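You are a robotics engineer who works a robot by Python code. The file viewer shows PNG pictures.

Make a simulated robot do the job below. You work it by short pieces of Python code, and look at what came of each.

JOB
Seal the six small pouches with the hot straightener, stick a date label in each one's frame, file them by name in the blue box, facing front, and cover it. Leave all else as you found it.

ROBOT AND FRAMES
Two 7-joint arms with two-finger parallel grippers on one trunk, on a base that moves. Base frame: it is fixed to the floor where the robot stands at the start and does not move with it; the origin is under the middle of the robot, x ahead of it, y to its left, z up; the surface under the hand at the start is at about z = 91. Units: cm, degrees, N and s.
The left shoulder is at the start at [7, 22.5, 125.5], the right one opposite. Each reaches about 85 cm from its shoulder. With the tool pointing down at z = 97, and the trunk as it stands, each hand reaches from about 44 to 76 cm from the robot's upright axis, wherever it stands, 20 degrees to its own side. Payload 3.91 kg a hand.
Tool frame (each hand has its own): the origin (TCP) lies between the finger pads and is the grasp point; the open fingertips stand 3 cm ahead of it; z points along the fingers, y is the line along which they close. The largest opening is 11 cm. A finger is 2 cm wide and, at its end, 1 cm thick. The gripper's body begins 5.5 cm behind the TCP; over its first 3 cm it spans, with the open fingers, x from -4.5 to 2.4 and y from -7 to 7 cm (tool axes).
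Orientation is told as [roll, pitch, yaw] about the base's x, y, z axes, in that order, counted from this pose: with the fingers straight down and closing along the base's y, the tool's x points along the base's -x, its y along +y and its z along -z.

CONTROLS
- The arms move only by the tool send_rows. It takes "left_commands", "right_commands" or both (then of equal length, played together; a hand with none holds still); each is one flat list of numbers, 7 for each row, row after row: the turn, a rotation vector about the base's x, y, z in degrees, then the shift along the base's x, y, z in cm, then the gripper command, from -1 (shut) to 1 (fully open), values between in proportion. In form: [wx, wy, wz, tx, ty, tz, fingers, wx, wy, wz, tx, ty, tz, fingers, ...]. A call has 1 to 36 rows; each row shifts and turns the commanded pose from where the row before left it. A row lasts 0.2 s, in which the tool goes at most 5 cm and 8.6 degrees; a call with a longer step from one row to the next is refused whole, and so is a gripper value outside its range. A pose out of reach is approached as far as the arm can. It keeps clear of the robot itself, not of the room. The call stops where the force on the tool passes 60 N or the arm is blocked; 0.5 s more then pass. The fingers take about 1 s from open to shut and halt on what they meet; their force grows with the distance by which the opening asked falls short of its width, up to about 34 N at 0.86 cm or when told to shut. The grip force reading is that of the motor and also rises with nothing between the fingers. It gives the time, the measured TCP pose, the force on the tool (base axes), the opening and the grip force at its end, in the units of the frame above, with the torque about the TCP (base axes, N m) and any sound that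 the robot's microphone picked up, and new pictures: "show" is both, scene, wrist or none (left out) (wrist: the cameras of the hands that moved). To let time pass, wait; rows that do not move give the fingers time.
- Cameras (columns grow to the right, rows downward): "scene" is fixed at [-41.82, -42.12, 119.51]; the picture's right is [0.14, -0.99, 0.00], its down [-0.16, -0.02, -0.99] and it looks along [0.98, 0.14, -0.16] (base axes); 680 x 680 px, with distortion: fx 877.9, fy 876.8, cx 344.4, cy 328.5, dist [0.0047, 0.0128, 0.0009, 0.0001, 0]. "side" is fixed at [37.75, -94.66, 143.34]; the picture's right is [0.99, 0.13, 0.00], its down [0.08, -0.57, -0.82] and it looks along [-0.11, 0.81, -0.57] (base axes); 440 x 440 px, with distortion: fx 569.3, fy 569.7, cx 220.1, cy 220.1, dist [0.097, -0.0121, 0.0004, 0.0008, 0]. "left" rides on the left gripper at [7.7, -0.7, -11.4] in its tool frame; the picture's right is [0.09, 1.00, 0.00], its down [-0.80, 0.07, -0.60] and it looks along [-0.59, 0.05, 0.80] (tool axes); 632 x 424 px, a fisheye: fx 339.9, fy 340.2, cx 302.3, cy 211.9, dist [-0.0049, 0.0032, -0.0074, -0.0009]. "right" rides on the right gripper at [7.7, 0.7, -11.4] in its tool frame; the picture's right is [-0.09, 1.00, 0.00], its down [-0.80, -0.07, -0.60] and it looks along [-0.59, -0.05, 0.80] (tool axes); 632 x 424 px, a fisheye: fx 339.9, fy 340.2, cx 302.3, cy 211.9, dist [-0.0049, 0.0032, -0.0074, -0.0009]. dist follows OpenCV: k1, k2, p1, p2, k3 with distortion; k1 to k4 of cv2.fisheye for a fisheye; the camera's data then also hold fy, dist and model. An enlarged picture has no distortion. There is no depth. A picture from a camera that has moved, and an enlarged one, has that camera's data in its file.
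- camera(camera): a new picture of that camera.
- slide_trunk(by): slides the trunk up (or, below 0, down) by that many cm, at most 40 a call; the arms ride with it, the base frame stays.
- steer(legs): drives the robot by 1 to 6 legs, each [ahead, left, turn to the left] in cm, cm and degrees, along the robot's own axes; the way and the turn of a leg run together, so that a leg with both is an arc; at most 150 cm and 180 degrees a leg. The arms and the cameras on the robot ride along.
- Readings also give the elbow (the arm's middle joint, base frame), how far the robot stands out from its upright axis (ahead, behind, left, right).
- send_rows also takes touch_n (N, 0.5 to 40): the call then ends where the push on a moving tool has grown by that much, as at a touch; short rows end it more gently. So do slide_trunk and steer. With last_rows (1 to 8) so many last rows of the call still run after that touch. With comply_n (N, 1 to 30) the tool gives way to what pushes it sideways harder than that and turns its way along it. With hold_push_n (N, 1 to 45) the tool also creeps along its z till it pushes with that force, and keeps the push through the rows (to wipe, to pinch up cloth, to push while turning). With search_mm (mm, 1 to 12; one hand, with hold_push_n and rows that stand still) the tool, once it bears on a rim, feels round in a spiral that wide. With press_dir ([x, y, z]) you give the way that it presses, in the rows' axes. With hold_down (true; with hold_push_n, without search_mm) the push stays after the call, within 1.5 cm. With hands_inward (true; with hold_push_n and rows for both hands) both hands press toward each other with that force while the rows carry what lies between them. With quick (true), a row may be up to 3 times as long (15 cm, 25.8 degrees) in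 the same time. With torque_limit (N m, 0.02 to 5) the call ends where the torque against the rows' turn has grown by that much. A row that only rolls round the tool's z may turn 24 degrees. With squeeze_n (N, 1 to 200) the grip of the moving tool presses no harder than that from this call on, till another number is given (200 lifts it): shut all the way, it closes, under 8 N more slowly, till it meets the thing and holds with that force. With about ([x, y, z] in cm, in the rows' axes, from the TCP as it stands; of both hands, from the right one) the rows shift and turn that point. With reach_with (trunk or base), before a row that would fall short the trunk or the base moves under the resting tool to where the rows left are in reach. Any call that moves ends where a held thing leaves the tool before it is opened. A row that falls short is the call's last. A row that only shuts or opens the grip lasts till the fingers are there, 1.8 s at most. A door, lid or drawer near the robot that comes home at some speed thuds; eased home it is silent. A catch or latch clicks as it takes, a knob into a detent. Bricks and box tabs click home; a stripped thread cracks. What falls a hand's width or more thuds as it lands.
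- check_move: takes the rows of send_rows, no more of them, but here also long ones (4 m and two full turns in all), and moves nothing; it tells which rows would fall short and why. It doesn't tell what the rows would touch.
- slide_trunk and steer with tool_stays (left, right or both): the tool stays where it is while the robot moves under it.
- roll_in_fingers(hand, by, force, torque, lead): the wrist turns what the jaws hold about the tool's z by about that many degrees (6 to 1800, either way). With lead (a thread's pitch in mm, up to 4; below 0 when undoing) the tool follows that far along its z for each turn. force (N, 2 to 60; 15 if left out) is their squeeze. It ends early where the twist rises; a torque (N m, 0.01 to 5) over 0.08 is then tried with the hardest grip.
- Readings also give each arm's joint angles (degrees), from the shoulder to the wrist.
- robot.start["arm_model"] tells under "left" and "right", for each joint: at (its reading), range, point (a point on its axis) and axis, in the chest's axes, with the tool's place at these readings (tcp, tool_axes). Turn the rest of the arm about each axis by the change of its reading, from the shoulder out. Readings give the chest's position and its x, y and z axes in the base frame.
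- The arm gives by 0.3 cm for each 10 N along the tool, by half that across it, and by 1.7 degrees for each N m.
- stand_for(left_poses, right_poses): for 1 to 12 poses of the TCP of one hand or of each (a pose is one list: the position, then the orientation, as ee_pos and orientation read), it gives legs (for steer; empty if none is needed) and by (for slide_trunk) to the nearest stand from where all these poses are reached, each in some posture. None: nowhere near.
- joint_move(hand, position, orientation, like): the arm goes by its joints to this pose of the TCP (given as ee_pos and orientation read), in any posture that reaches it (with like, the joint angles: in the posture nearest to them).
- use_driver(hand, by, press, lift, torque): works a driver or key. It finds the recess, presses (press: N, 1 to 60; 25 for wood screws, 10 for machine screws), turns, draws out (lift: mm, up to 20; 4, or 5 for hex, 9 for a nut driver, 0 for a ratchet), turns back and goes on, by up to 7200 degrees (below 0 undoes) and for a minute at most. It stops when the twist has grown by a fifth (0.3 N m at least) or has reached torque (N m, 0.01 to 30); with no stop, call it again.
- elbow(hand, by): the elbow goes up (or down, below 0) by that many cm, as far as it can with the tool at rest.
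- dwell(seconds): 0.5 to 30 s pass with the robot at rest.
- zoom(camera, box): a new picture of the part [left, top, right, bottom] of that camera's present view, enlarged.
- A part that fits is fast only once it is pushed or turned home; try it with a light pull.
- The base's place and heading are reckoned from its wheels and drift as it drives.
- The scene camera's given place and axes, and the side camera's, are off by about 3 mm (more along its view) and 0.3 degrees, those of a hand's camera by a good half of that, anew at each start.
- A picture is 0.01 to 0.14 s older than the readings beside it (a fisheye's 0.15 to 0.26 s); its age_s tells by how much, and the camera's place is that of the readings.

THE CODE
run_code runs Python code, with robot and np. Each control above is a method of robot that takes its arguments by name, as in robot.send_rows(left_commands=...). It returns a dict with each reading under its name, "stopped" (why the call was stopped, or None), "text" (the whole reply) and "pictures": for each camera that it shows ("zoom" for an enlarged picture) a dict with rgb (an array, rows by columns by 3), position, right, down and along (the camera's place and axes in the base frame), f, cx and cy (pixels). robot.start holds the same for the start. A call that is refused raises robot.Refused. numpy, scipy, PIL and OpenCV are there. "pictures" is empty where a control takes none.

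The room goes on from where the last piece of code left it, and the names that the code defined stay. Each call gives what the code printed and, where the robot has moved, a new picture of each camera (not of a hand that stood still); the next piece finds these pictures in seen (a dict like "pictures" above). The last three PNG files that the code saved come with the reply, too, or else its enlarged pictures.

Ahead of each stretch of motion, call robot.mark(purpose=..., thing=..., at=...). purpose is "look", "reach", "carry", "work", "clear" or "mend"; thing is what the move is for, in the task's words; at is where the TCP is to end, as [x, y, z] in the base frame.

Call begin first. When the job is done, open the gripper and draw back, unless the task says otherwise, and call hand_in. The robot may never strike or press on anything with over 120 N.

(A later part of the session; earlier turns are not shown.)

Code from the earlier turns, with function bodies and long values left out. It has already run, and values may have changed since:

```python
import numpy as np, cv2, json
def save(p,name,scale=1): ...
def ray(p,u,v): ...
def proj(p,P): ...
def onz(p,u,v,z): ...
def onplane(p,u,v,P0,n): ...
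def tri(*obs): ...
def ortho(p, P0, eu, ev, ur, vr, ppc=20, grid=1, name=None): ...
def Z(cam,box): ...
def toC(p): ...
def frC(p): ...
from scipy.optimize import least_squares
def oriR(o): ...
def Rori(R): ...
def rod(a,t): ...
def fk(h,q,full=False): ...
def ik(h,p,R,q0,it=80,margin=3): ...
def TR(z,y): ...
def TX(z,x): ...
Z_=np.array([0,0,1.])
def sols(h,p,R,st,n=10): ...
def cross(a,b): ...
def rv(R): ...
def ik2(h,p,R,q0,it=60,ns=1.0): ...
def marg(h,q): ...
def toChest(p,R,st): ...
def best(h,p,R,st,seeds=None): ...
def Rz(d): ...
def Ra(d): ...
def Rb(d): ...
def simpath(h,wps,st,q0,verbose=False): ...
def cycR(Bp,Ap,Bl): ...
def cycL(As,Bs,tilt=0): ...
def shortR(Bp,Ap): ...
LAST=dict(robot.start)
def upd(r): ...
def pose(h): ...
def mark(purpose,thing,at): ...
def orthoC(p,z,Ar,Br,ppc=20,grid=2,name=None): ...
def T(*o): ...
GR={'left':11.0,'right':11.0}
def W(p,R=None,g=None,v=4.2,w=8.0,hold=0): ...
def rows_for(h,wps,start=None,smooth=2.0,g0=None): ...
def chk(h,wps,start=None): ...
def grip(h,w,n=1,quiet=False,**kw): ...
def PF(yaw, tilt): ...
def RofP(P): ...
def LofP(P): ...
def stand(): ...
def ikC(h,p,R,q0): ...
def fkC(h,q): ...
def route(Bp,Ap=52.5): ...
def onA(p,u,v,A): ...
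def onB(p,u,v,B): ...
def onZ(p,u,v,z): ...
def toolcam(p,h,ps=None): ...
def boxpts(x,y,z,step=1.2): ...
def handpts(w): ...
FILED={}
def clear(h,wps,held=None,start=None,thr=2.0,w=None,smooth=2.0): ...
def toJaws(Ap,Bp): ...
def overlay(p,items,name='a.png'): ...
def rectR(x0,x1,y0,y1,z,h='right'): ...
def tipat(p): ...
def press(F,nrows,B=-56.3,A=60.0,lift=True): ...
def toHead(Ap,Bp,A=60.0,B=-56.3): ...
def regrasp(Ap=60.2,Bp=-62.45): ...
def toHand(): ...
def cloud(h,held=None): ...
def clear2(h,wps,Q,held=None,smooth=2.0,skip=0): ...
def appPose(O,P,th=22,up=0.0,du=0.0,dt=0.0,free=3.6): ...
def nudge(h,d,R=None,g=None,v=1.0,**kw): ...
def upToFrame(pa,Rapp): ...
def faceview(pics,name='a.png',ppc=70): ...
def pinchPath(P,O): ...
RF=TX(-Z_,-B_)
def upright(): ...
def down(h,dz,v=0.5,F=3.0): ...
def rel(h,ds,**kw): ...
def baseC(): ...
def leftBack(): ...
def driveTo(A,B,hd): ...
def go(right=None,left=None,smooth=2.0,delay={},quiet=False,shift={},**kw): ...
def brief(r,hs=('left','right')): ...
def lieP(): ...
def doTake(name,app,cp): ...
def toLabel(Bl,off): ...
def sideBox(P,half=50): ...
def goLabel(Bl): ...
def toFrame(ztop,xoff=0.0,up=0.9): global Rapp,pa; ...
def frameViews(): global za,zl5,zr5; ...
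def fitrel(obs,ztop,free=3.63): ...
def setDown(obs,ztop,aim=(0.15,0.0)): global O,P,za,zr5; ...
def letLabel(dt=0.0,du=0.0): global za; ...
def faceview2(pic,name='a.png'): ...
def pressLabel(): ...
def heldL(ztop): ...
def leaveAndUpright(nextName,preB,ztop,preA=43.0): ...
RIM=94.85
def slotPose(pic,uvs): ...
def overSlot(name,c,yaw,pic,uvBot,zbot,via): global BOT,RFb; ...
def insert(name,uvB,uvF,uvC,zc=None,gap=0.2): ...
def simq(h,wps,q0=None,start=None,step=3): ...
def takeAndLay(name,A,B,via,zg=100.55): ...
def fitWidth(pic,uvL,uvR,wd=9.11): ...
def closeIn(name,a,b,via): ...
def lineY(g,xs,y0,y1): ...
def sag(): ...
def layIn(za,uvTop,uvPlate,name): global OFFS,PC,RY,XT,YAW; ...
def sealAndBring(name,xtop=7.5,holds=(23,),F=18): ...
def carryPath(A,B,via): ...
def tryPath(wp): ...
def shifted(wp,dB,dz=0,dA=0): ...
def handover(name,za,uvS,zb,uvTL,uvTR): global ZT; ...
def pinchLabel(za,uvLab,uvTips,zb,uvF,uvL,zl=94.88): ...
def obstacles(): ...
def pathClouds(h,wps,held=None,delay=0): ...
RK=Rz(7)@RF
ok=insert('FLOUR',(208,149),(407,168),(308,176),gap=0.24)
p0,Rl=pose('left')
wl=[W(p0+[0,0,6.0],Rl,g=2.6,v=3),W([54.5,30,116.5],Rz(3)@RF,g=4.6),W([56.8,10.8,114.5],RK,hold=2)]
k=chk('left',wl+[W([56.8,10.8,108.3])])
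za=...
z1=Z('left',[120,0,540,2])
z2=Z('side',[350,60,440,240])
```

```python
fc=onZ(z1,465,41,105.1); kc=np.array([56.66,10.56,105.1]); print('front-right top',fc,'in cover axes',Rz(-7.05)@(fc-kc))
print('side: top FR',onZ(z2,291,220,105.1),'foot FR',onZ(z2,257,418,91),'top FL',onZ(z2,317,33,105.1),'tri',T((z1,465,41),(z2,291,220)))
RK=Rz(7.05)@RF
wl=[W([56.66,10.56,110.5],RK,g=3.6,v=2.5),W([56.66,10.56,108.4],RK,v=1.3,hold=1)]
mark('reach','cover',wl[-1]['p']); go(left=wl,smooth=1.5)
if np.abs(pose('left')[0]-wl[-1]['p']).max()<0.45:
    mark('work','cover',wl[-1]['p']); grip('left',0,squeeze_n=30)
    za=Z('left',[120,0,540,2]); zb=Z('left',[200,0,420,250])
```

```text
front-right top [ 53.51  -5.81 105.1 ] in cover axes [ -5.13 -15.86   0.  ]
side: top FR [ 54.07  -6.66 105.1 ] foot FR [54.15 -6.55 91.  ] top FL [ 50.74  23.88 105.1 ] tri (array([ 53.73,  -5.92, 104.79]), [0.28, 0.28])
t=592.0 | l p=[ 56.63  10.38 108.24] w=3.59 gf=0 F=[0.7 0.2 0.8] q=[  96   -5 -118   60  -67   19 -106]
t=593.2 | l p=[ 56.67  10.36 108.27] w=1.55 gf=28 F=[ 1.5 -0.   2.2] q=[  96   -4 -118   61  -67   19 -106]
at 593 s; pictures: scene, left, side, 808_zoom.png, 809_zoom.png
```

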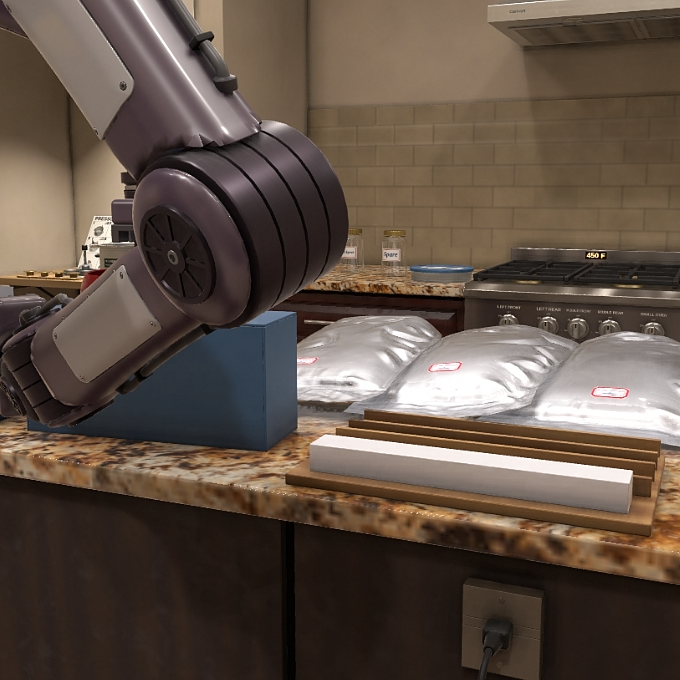

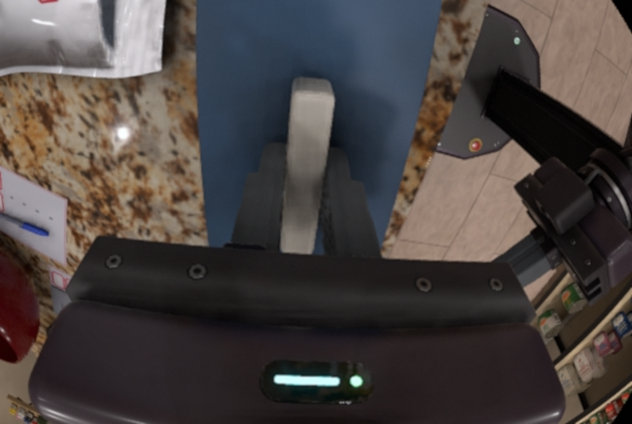

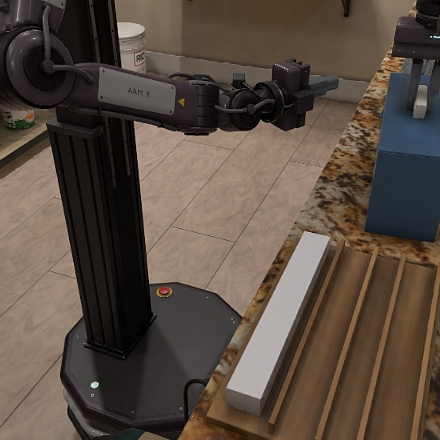

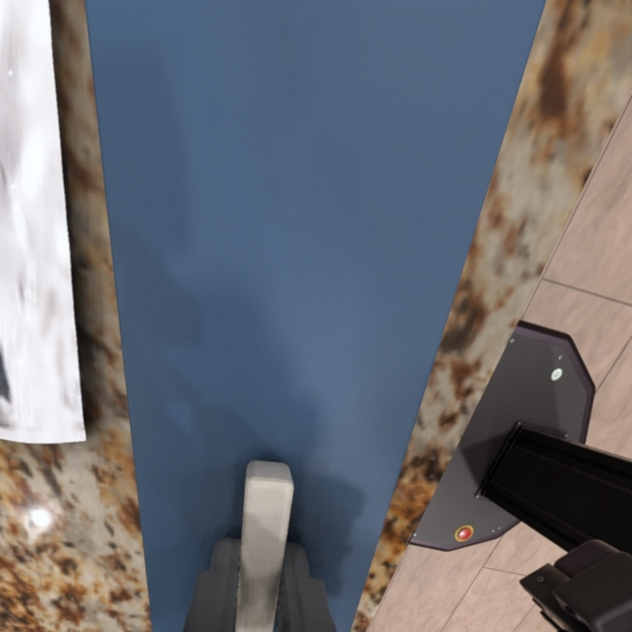

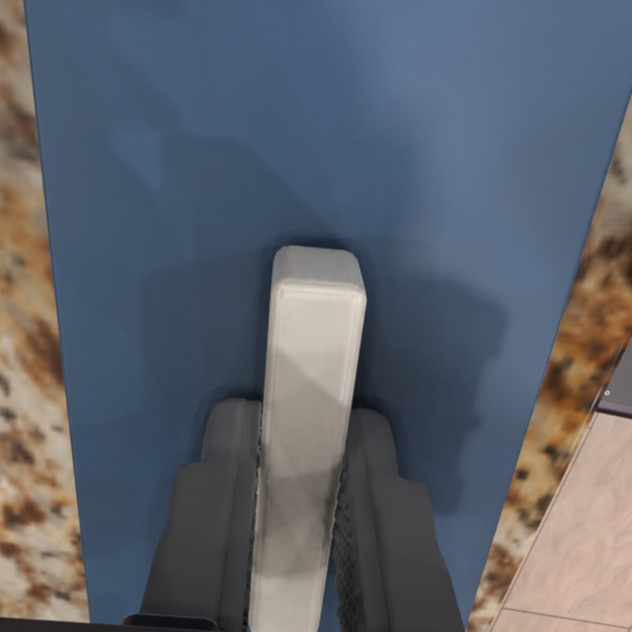

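```python
pL,RL=pose('left'); t=toolcam(za,'left'); zt=pL[2]-105.1
bk=[onplane(t,*uv,[0,0,zt],Z_) for uv in ((87,0),(151,630))]; fr=[onplane(t,*uv,[0,0,zt],Z_) for uv in ((546,0),(351,630))]; print(bk,fr)
ang=np.mean([np.degrees(np.arctan2(l[0][1]-l[1][1],l[0][0]-l[1][0])) for l in (bk,fr)]); ymid=np.mean([np.interp(0,[l[1][0],l[0][0]],[l[1][1],l[0][1]]) for l in (bk,fr)]); print('edge angle in tool %.2f, mid y %.2f'%(ang,ymid), 'hand tilt',RL[:,2].round(4))
RBX=Rz(-0.3+ang)@RF; ZB=pL[2]-91.0
COV=boxpts((-15.9,15.5),(-5.15,5.15),(zt,ZB),1.0)
_ob=obstacles
def obstacles():
    o=_ob(); [o.pop(k) for k in ('cover','coverM','coverL','knob')]; return o
tg=np.array([53.6+ymid,46.1,108.7+ZB])
wl=[W(pL+[0,0,2],RL,v=1.2),W([56.2,10.6,109.9+ZB],Rz(5)@RF,v=4),W([54.5,20,110.3+ZB],Rz(1.5)@RF),W(tg+[0,0,1.2],RBX),W(tg,RBX,v=1.0,hold=3)]
k=chk('left',wl+[W([53.6,46.1,93.6+ZB])]); cl=clear('left',wl,COV,w=1.6,thr=2.0); print(k,cl,min(clear2('left',wl,cloud('right'),COV)))
if 'every' in k and all(v[0]>0.7 for kk,v in cl[1].items() if kk[1]!='counter'):
    mark('carry','cover',[53.6,46.1,93.65+ZB]); go(left=wl)
    z1=Z('right',[150,0,420,190]); z2=Z('side',[370,0,440,110]); z3=Z('left',[120,0,540,2])
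```

```text
[array([13.5 , -5.01,  3.17]), array([-4.65, -5.15,  3.17])] [array([14.38,  5.17,  3.17]), array([-3.77,  5.17,  3.17])]
edge angle in tool 0.24, mid y 0.02 hand tilt [ 0.   -0.01 -1.  ]
every row is in reach (21, {('held', 'counter'): (0.1, 0), ('held', 'BEANStop'): (0.9, 17), ('held', 'SUGARtop'): (0.9, 17), ('held', 'RICEtop'): (0.9, 17), ('held', 'SALTtop'): (0.9, 17), ('held', 'OATStop'): (0.9, 17), ('held', 'FLOURtop'): (0.9, 17)}) 8.5
t=598.2 | l p=[ 53.43  45.84 125.92] w=1.54 gf=28 F=[ 0.2  0.3 -1.9] q=[ 136   44 -139   92  -74   30 -142]
at 598 s; pictures: scene, left, side, 813_zoom.png, 814_zoom.png, 815_zoom.png
```

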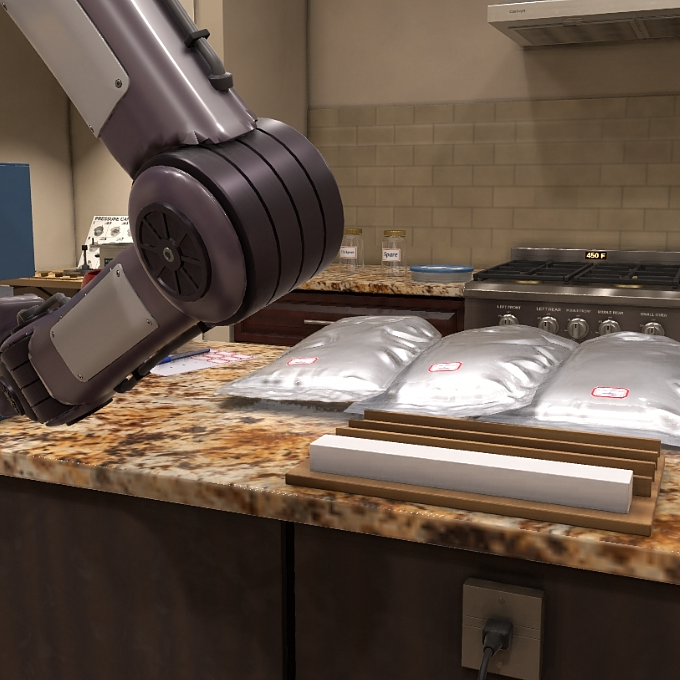

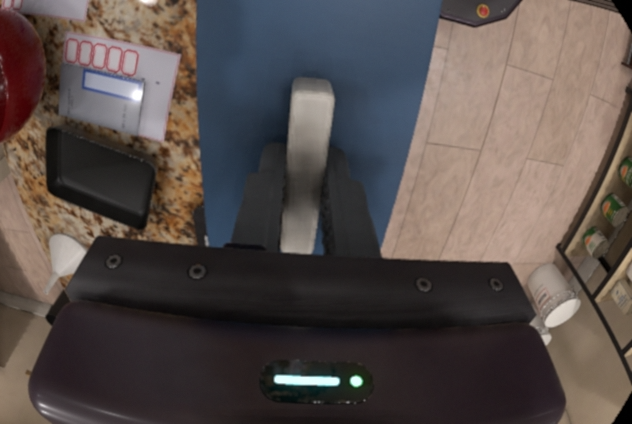

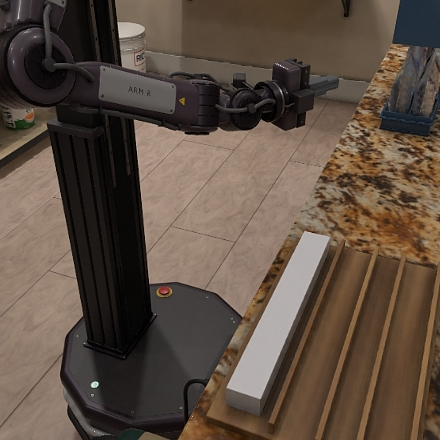

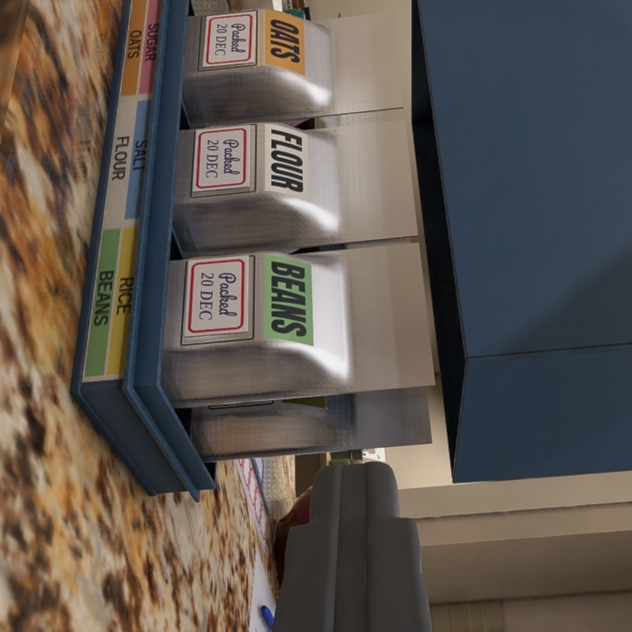

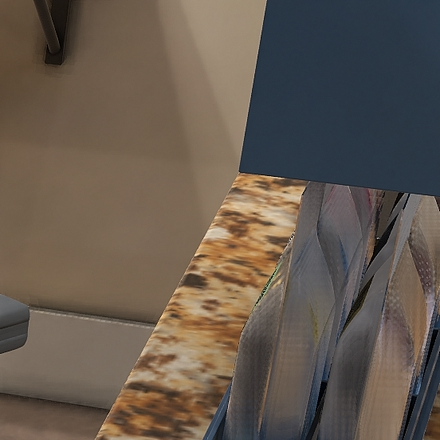

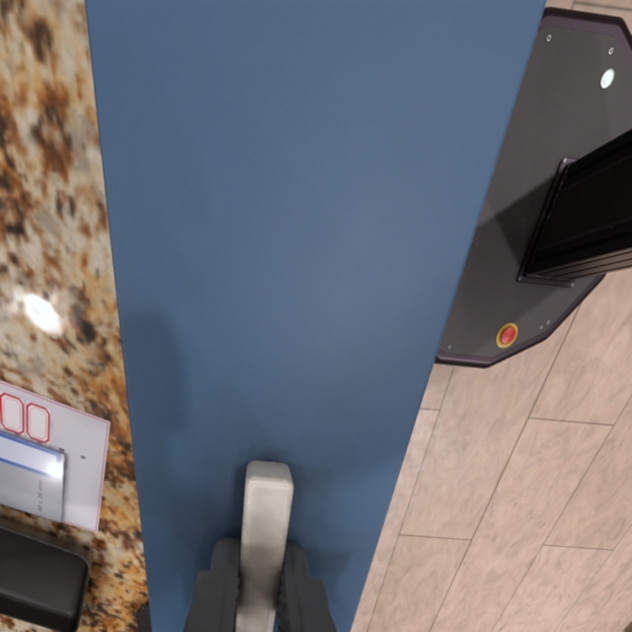

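```python
s1=Z('side',[385,5,440,135]); r1=Z('right',[150,70,370,190]); r2=Z('right',[160,0,380,2])
```

```text
at 598 s; pictures: 817_zoom.png, 818_zoom.png, 819_zoom.png
```

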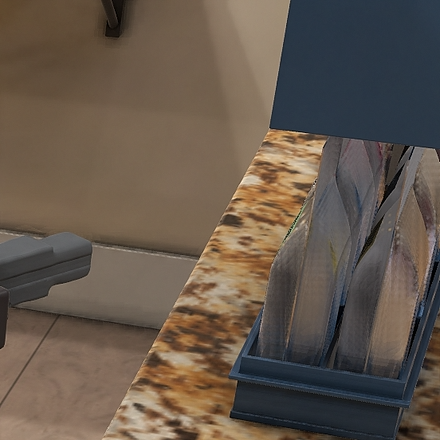

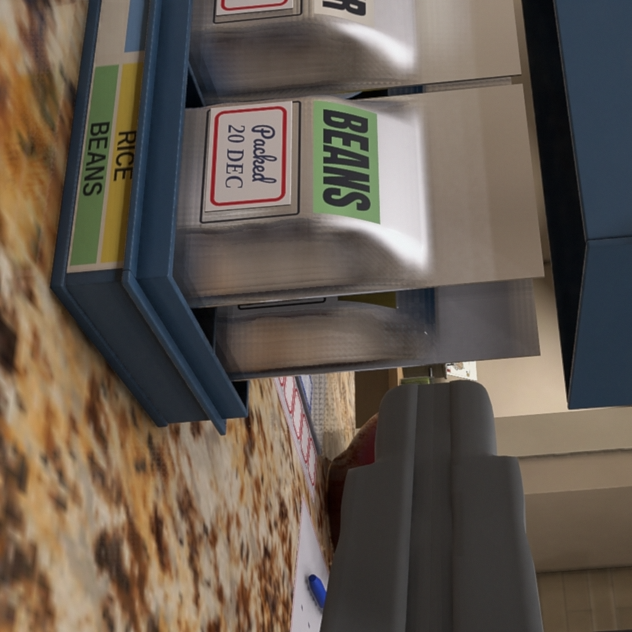

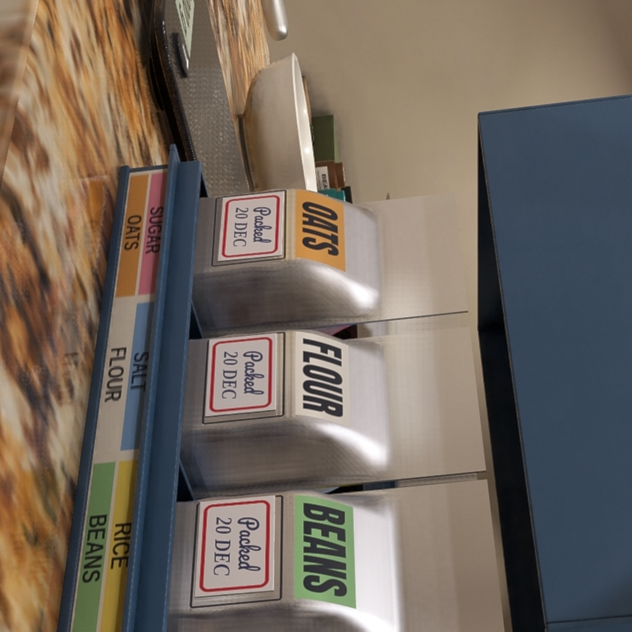

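```python
SG={'FR':(-1,-1),'BR':(1,-1),'FL':(-1,1),'BL':(1,1)}
def fitCover(obs,zc0):
    x0=np.array([53.6,46.3,-0.3, 10.28,31.1,9.4,30.25, 0,0,zc0,0,0,0, 0.0,0.0, 0,0,0, 0])
    sg=np.array([0.6,0.6,0.8, 0.1,0.2,0.15,0.2, 1,1,0.3,1,0.6,0.6, 0.12,0.15, 0.7,0.9,0.4, 0.15])
    def pt(x,kind,nm):
        s=np.array(SG[nm]+(0,)); Rb_=Rz(x[2]); c=np.array([x[0],x[1],0])
        if kind=='ledge': return c+Rb_@(s*[x[3],x[4],0]/2)+[0,0,93.65+x[18]]
        if kind=='lip': return c+Rb_@(s*[x[5],x[6],0]/2)+[0,0,RIM+x[18]]
        Rc=Rz(x[10])@Ra(x[11])@Rb(x[12]); return c+Rb_@(np.array([x[7],x[8],x[9]])+Rc@(s*[x[3]+x[13],x[4]+x[14],0]/2))
    def res(x):
        out=[]
        for pic,cam,kind,nm,uv in obs:
            o,d=ray(pic,*uv); o=toC(o)+(x[15:18] if cam=='side' else 0); out+=list(np.cross(pt(x,kind,nm)-o,toC(d))/(0.07 if cam=='side' else 0.05))
        return np.r_[out,(x-x0)/sg]
    s=least_squares(res,x0); x=s.x; sd=np.sqrt(np.diag(np.linalg.inv(s.jac.T@s.jac)))
    print('box',x[:3].round(2),'ledge',x[3:5].round(2),'lip',x[5:7].round(2),'cover size +',x[13:15].round(2),'side off',x[15:18].round(2))
    print('cover dA,dB,z',x[7:10].round(2),'+-',sd[7:10].round(2),'yaw,ra,rb',x[10:13].round(2),'+-',sd[10:13].round(2),'res',[round(float(np.linalg.norm(s.fun[3*i:3*i+3])),1) for i in range(len(obs))]); return x
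boxobs=[(s1,'side','ledge','FR',(229,374)),(s1,'side','ledge','BR',(411,403)),(s1,'side','lip','FR',(241,356)),(s1,'side','lip','BR',(406,382)),
(r1,'right','ledge','FR',(131,277)),(r1,'right','ledge','BR',(226,433)),(r1,'right','lip','FR',(173,277)),(r1,'right','lip','BR',(248,416)),(r2,'right','ledge','FL',(175,145)),(r2,'right','lip','FL',(199,160))]
x=fitCover(boxobs+[(s1,'side','cov','FR',(269,129)),(r1,'right','cov','FR',(586,239)),(r1,'right','cov','BR',(568,409)),(r2,'right','cov','FL',(478,113))],108.65)
print('pouch tops',onA(r1,544,277,x[0]-2.2),onA(r1,540,356,x[0]+2.2)); print(pose('left')[1].round(4))
```

```text
box [54.12 46.67 -0.01] ledge [10.36 30.99] lip [ 9.32 30.27] cover size + [ 0.01 -0.  ] side off [-0.38  0.29  0.17]
cover dA,dB,z [  0.01  -0.29 108.52] +- [0.09 0.11 0.04] yaw,ra,rb [-0.41  0.31 -0.12] +- [0.21 0.12 0.32] res [0.8, 1.2, 1.2, 0.8, 2.0, 1.1, 1.5, 2.1, 1.0, 2.0, 0.6, 0.4, 0.1, 0.0]
pouch tops [ 51.92  32.06 107.31] [ 56.32  31.71 107.26]
[[-0. -1. -0.]
 [-1.  0. -0.]
 [ 0.  0. -1.]]
at 598 s; pictures: none, as the robot has not moved
```

```python
def adj(h,d,rot=(0,0,0),n=1,hold=1):
    g=float(np.clip(GR[h]/5.5-1,-1,1)); row=[float(c) for c in frC(np.array(rot,float)/n)]+[float(c) for c in frC(np.array(d,float)/n)]+[g]
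    return upd(robot.send_rows(**{h+'_commands':row*n+[0,0,0,0,0,0,g]*hold}))
pS=pose('left')[0]
mark('carry','cover',pS+[0,0.35,-14.9])
adj('left',[-0.01,0.36,-0.3],(-0.2,0,0.4),n=2,hold=0)
r=down('left',12.6,v=0.5,F=3.0); print(pose('left')[0]-pS)
s2=Z('side',[385,5,440,135]); r3=Z('right',[150,70,370,190]); r4=Z('right',[160,0,380,2])
```

```text
t=604.6 | l p=[ 53.5   46.18 113.26] w=1.54 gf=28 F=[-0.6 -0.1 -1.6] q=[ 115   49 -132   91  -67   16 -141]
[  0.07   0.34 -12.66]
at 605 s; pictures: scene, left, side, 822_zoom.png, 823_zoom.png, 824_zoom.png
```

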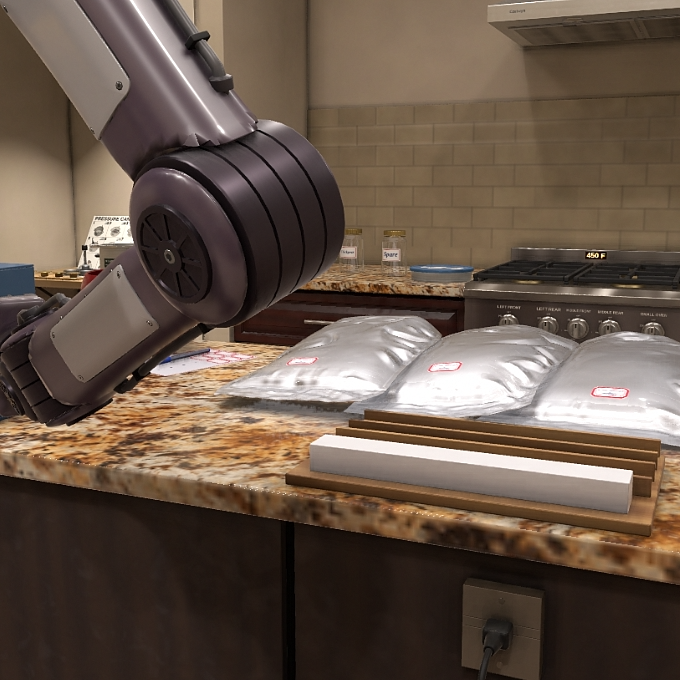

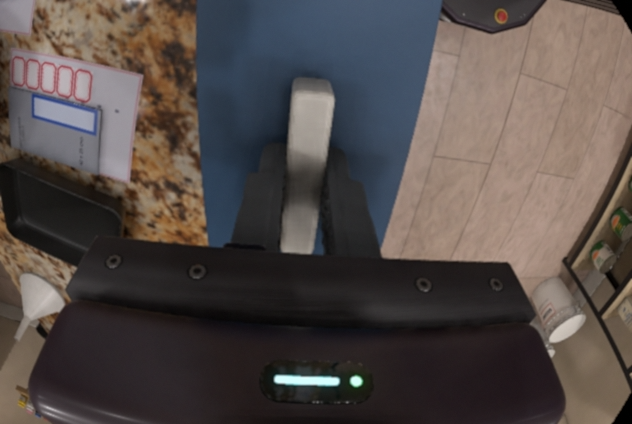

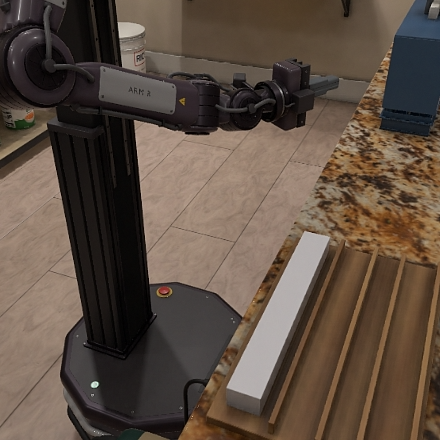

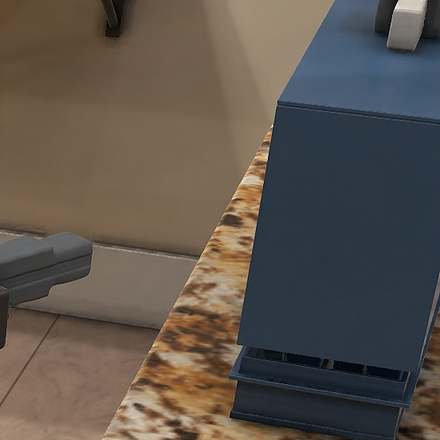

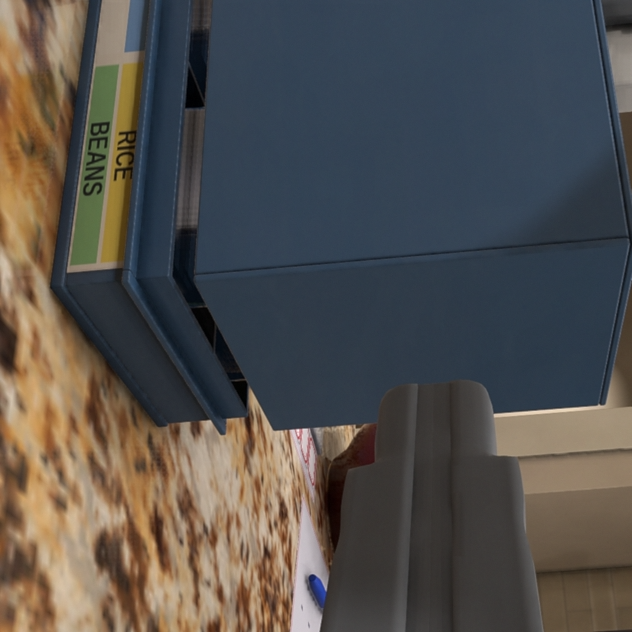

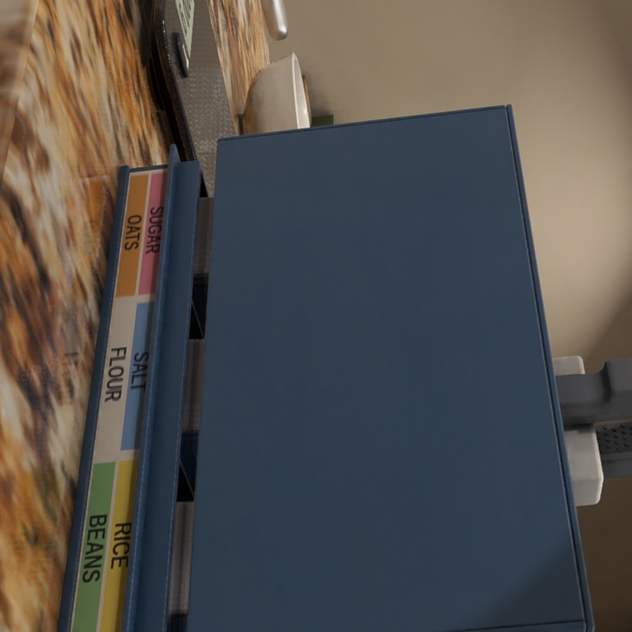

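```python
x=fitCover(boxobs+[(s2,'side','cov','FR',(237,344)),(s2,'side','cov','BR',(417,372)),(r3,'right','cov','FR',(194,274)),(r3,'right','cov','BR',(273,430)),(r4,'right','cov','FL',(217,139))],95.9)
```

```text
box [54.1  46.66 -0.03] ledge [10.34 31.  ] lip [ 9.31 30.27] cover size + [-0.04  0.05] side off [-0.41  0.32  0.17]
cover dA,dB,z [ 0.   -0.01 95.7 ] +- [0.07 0.1  0.05] yaw,ra,rb [0.18 0.06 0.37] +- [0.2  0.13 0.3 ] res [1.0, 1.4, 1.1, 0.6, 2.0, 1.1, 1.5, 2.1, 0.8, 2.2, 1.5, 0.7, 1.3, 0.8, 0.3]
at 605 s; pictures: none, as the robot has not moved
```

```python
pS=pose('left')[0]; mark('carry','cover',pS-[0,0,2.05])
r=down('left',2.5,v=0.25,F=4.0); print(pose('left')[0]-pS)
s2=Z('side',[385,5,440,135]); r3=Z('right',[150,70,370,190]); r4=Z('right',[160,0,380,2])
```

```text
t=606.3 STOP stopped in row 6 (left hand): the force on the tool changed by as much | l p=[ 53.41  46.35 112.33] w=1.54 gf=28 F=[ 0.8 -0.4 -2.2] q=[ 111   50 -128   90  -69   13 -142]
[-0.09  0.17 -0.93]
at 606 s; pictures: scene, left, side, 827_zoom.png, 828_zoom.png, 829_zoom.png
```

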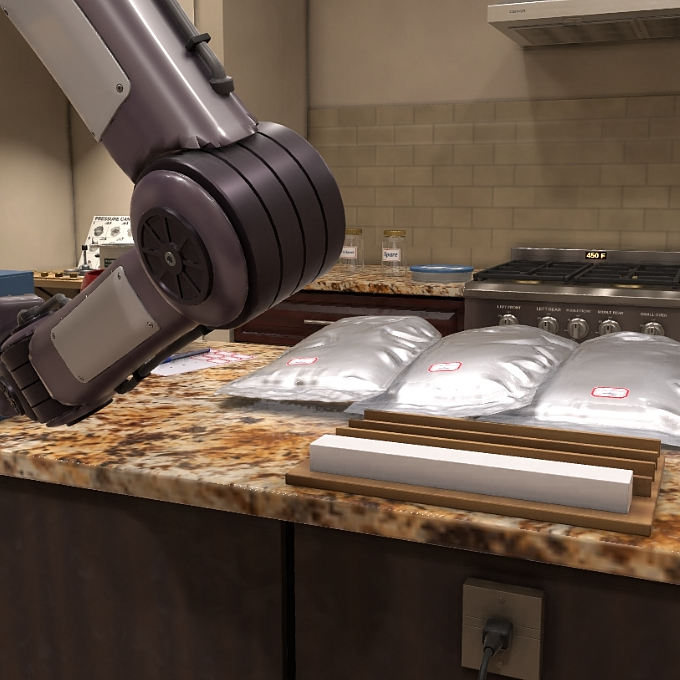

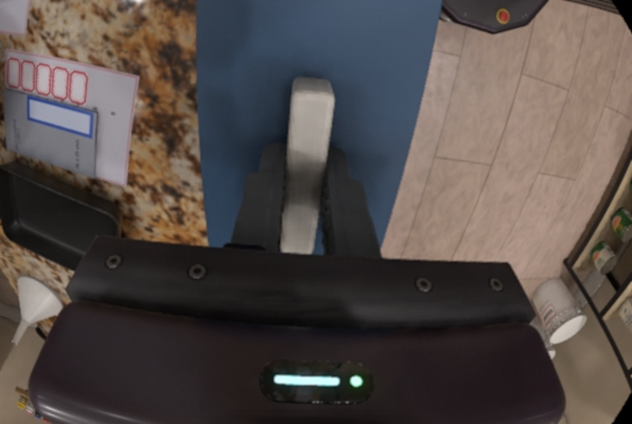

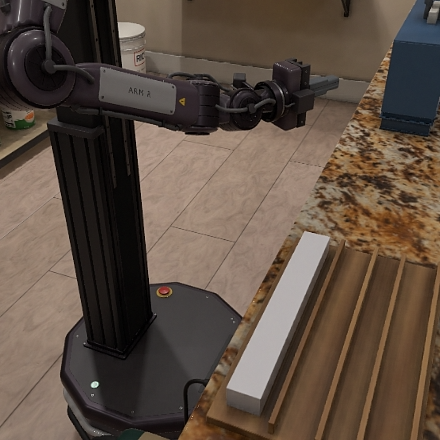

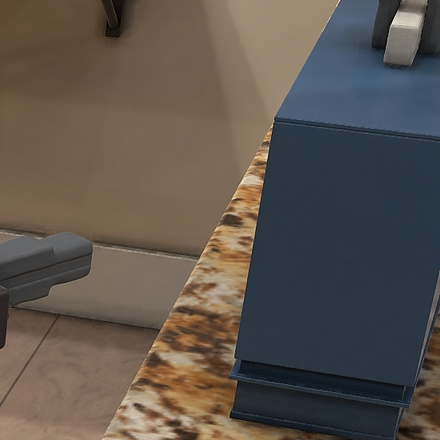

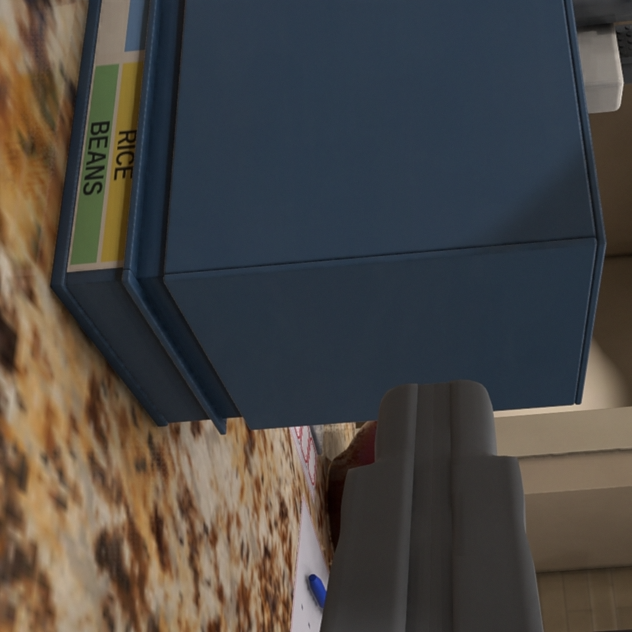

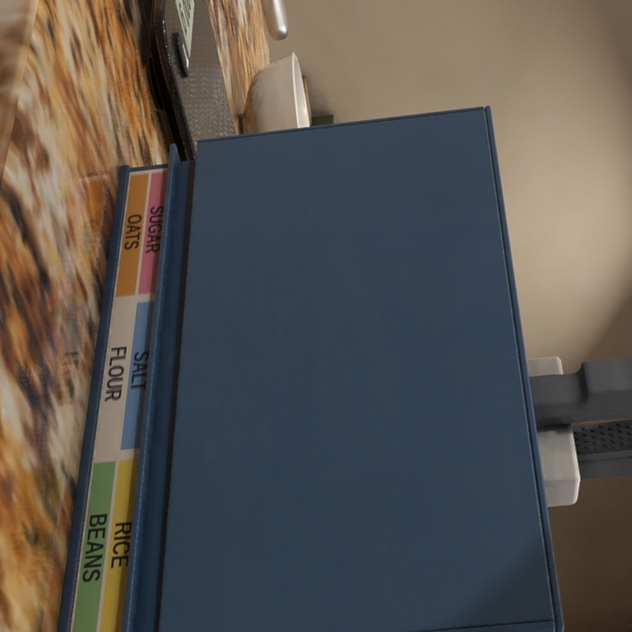

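```python
x=fitCover(boxobs+[(s2,'side','cov','FR',(235,358)),(s2,'side','cov','BR',(415,387)),(r3,'right','cov','FR',(164,274)),(r3,'right','cov','BR',(252,430)),(r4,'right','cov','FL',(197,141))],94.8)
print(LAST['left_moment'],toC(LAST['left_moment']))
z1=Z('right',[180,135,260,205]); z2=Z('side',[378,95,440,140])
```

```text
box [54.11 46.67 -0.03] ledge [10.35 31.01] lip [ 9.31 30.28] cover size + [-0.    0.05] side off [-0.41  0.37  0.14]
cover dA,dB,z [ 0.05  0.13 94.71] +- [0.07 0.1  0.05] yaw,ra,rb [0.15 0.01 0.24] +- [0.2  0.14 0.3 ] res [1.0, 1.3, 1.1, 0.7, 2.0, 1.1, 1.5, 2.1, 0.9, 2.1, 1.1, 0.7, 1.0, 0.7, 0.3]
[0.03, -0.01, -0.01] [ 0.03 -0.   -0.01]
at 606 s; pictures: 831_zoom.png, 832_zoom.png
```

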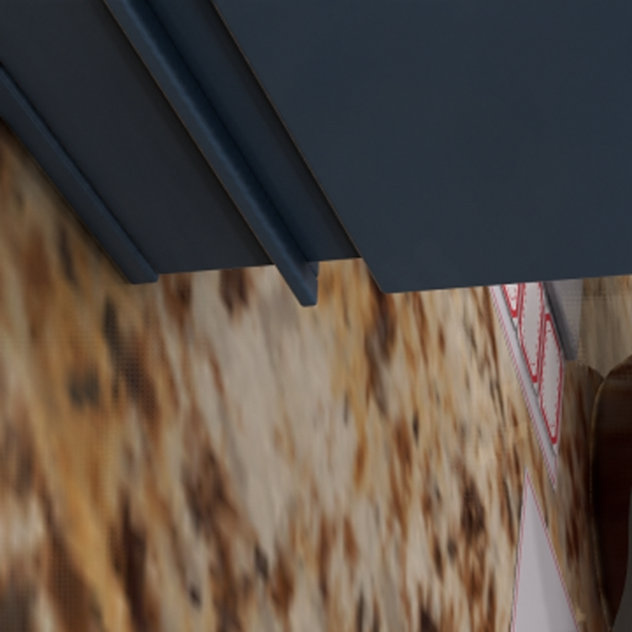

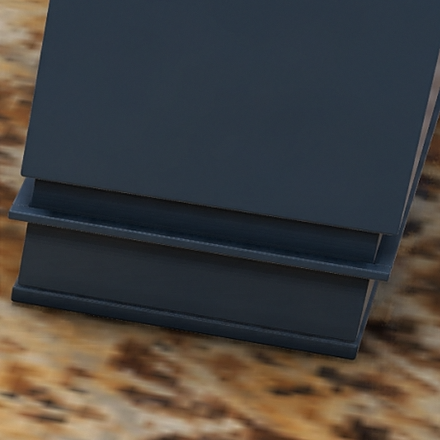

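```python
pS=pose('left')[0]; mark('carry','cover',pS+[0,-0.13,-1.1])
adj('left',[-0.02,-0.15,0.03],(0,0,-0.12),hold=1); print(pose('left')[0]-pS)
r=down('left',1.5,v=0.2,F=5.0); print(pose('left')[0]-pS)
s2=Z('side',[385,5,440,135]); r3=Z('right',[150,70,370,190]); r4=Z('right',[160,0,380,2])
```

```text
[-0.14 -0.16  0.15]
t=608.0 STOP stopped in row 3 (left hand): the force on the tool changed by as much | l p=[ 53.3   46.19 112.45] w=1.54 gf=28 F=[-0.4 -0.  -0.5] q=[ 111   50 -127   90  -69   13 -142]
[-0.11 -0.16  0.12]
at 608 s; pictures: scene, side, 835_zoom.png, 836_zoom.png, 837_zoom.png
```

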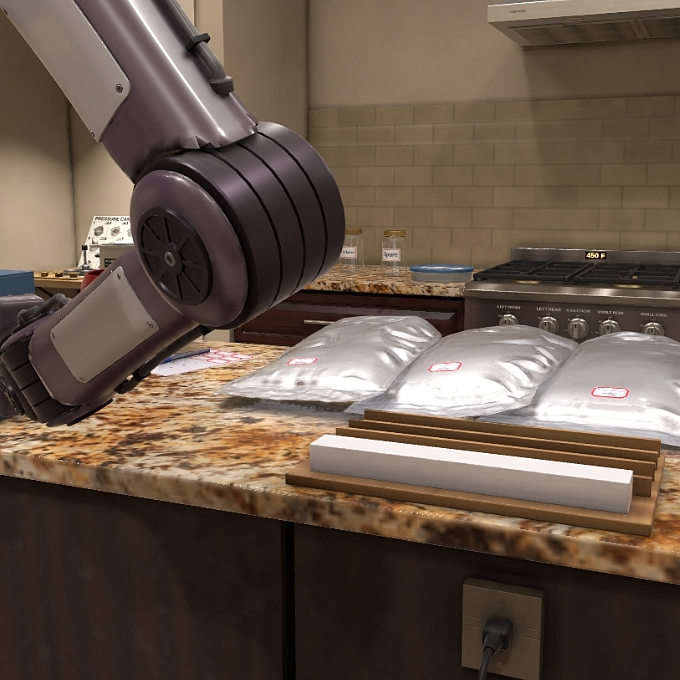

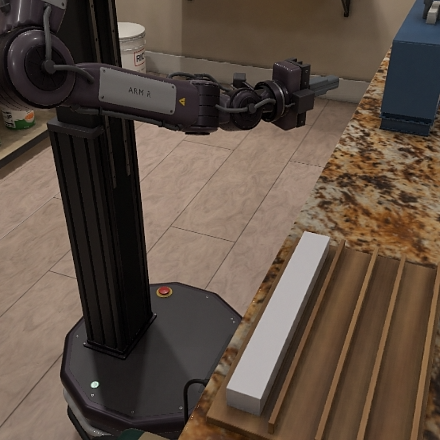

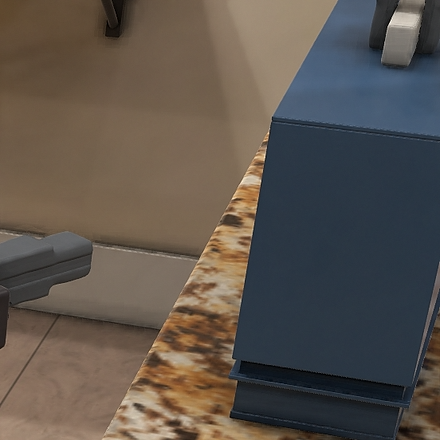

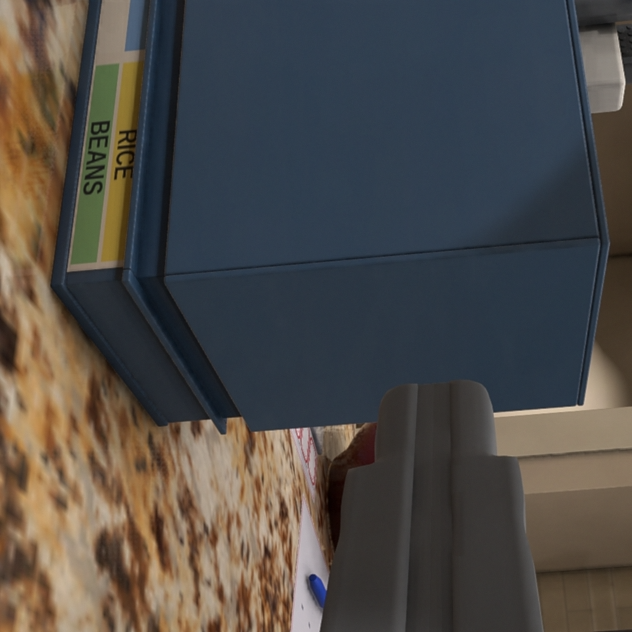

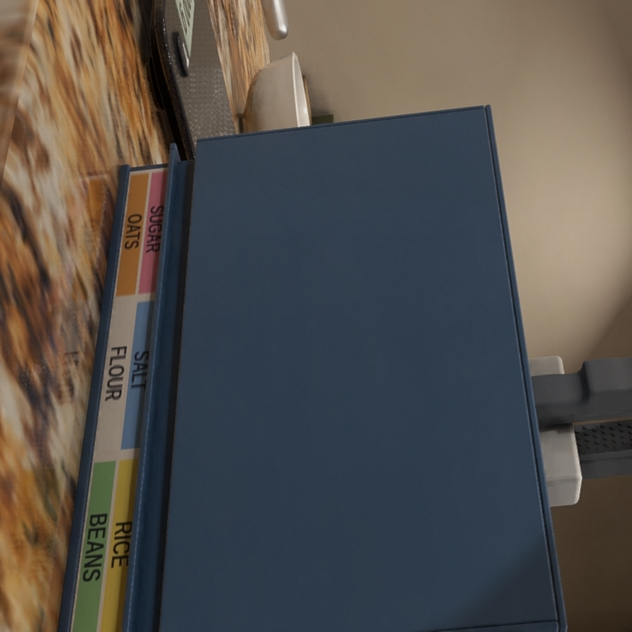

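```python
r=upd(robot.dwell(seconds=0.6)); print(toC(LAST['left_mean force']),toC(LAST['left_ft_force']),toC(LAST['left_moment']))
x=fitCover(boxobs+[(s2,'side','cov','FR',(233,358)),(s2,'side','cov','BR',(413,387)),(r3,'right','cov','FR',(164,275)),(r3,'right','cov','BR',(252,431)),(r4,'right','cov','FL',(197,140))],94.8)
z1=Z('right',[160,80,220,140]); z2=Z('right',[190,0,280,1]); z3=Z('side',[378,95,440,140])
```

```text
[0.15 0.27 0.03] [-0.54  0.48 -0.6 ] [-0.05 -0.07  0.06]
box [54.12 46.68 -0.02] ledge [10.35 31.01] lip [ 9.31 30.28] cover size + [-0.01  0.05] side off [-0.39  0.38  0.15]
cover dA,dB,z [-0.05  0.03 94.77] +- [0.07 0.1  0.05] yaw,ra,rb [0.15 0.03 0.26] +- [0.2  0.14 0.3 ] res [1.1, 1.5, 1.0, 0.6, 2.0, 1.2, 1.4, 2.2, 0.8, 2.2, 1.2, 0.9, 1.1, 0.7, 0.3]
at 609 s; pictures: scene, side, 840_zoom.png, 841_zoom.png, 842_zoom.png
```

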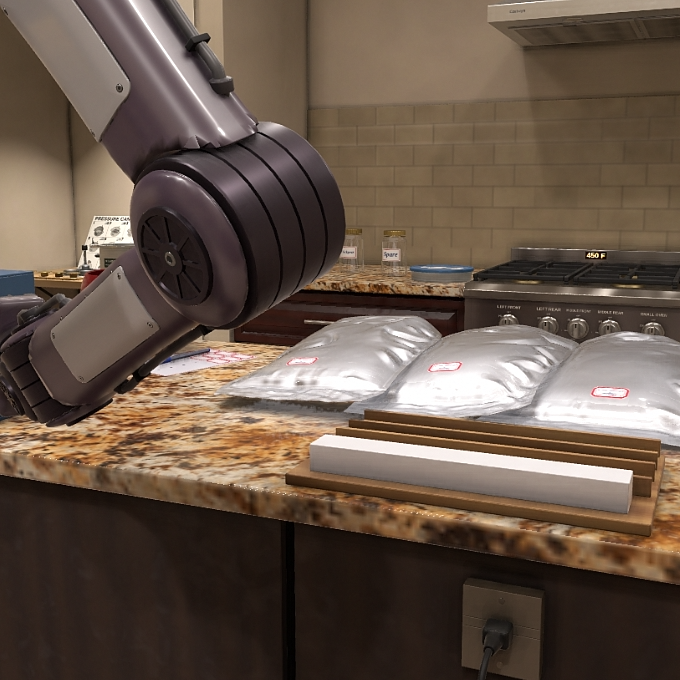

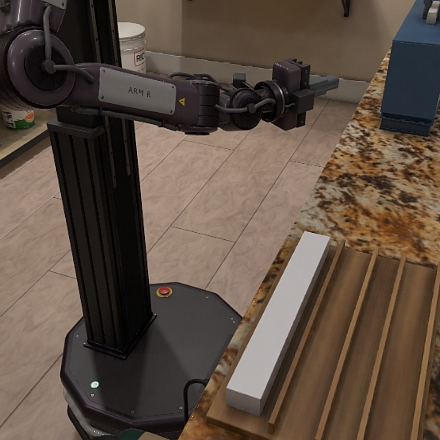

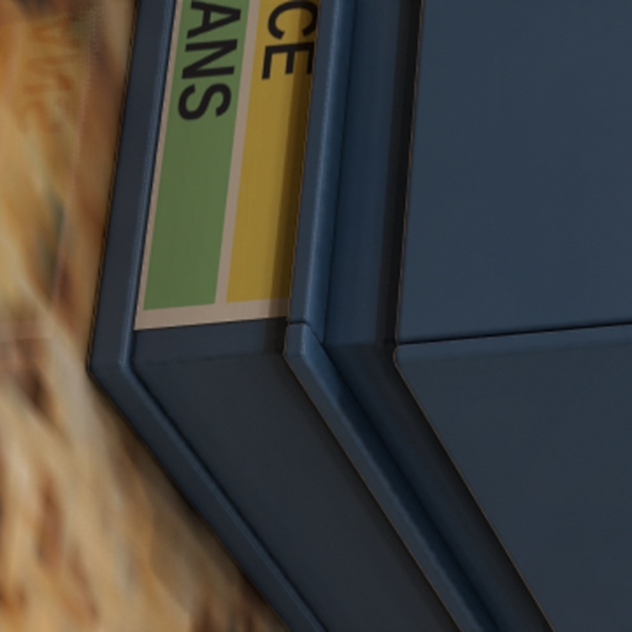

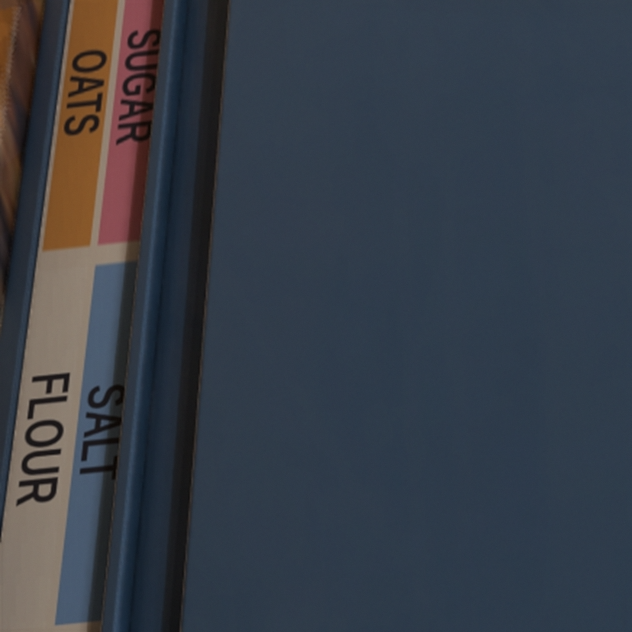

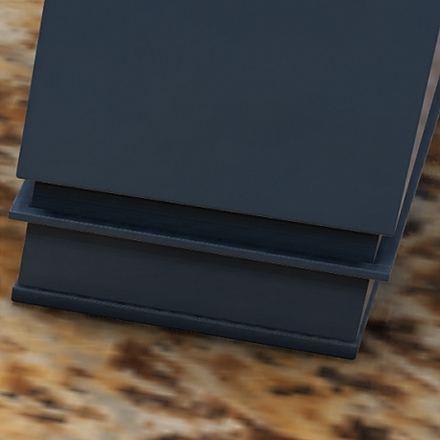

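```python
pS=pose('left')[0]; mark('work','cover',pS+[0,-0.1,-1.15])
r=upd(robot.send_rows(left_commands=[0,0,0,0,0,0,-1]*5,hold_push_n=8,search_mm=3)); brief(r,['left']); print(pose('left')[0]-pS,toC(LAST['left_moment']))
s2=Z('side',[378,95,440,140]); r3=Z('right',[150,70,370,190]); r4=Z('right',[160,0,380,2])
```

```text
t=614.4 STOP stopped in row 5 (left hand): it sank and bears again, or is held from | l p=[ 53.51  46.32 111.16] w=1.54 gf=28 F=[ 0.2  0.9 -2.1] q=[ 110   50 -127   89  -68   13 -142] the left tool went since the first touch: [0.27, 0.08, -1.06]
[ 0.24  0.13 -1.28] [0.01 0.01 0.04]
at 614 s; pictures: scene, left, side, 845_zoom.png, 846_zoom.png, 847_zoom.png
```

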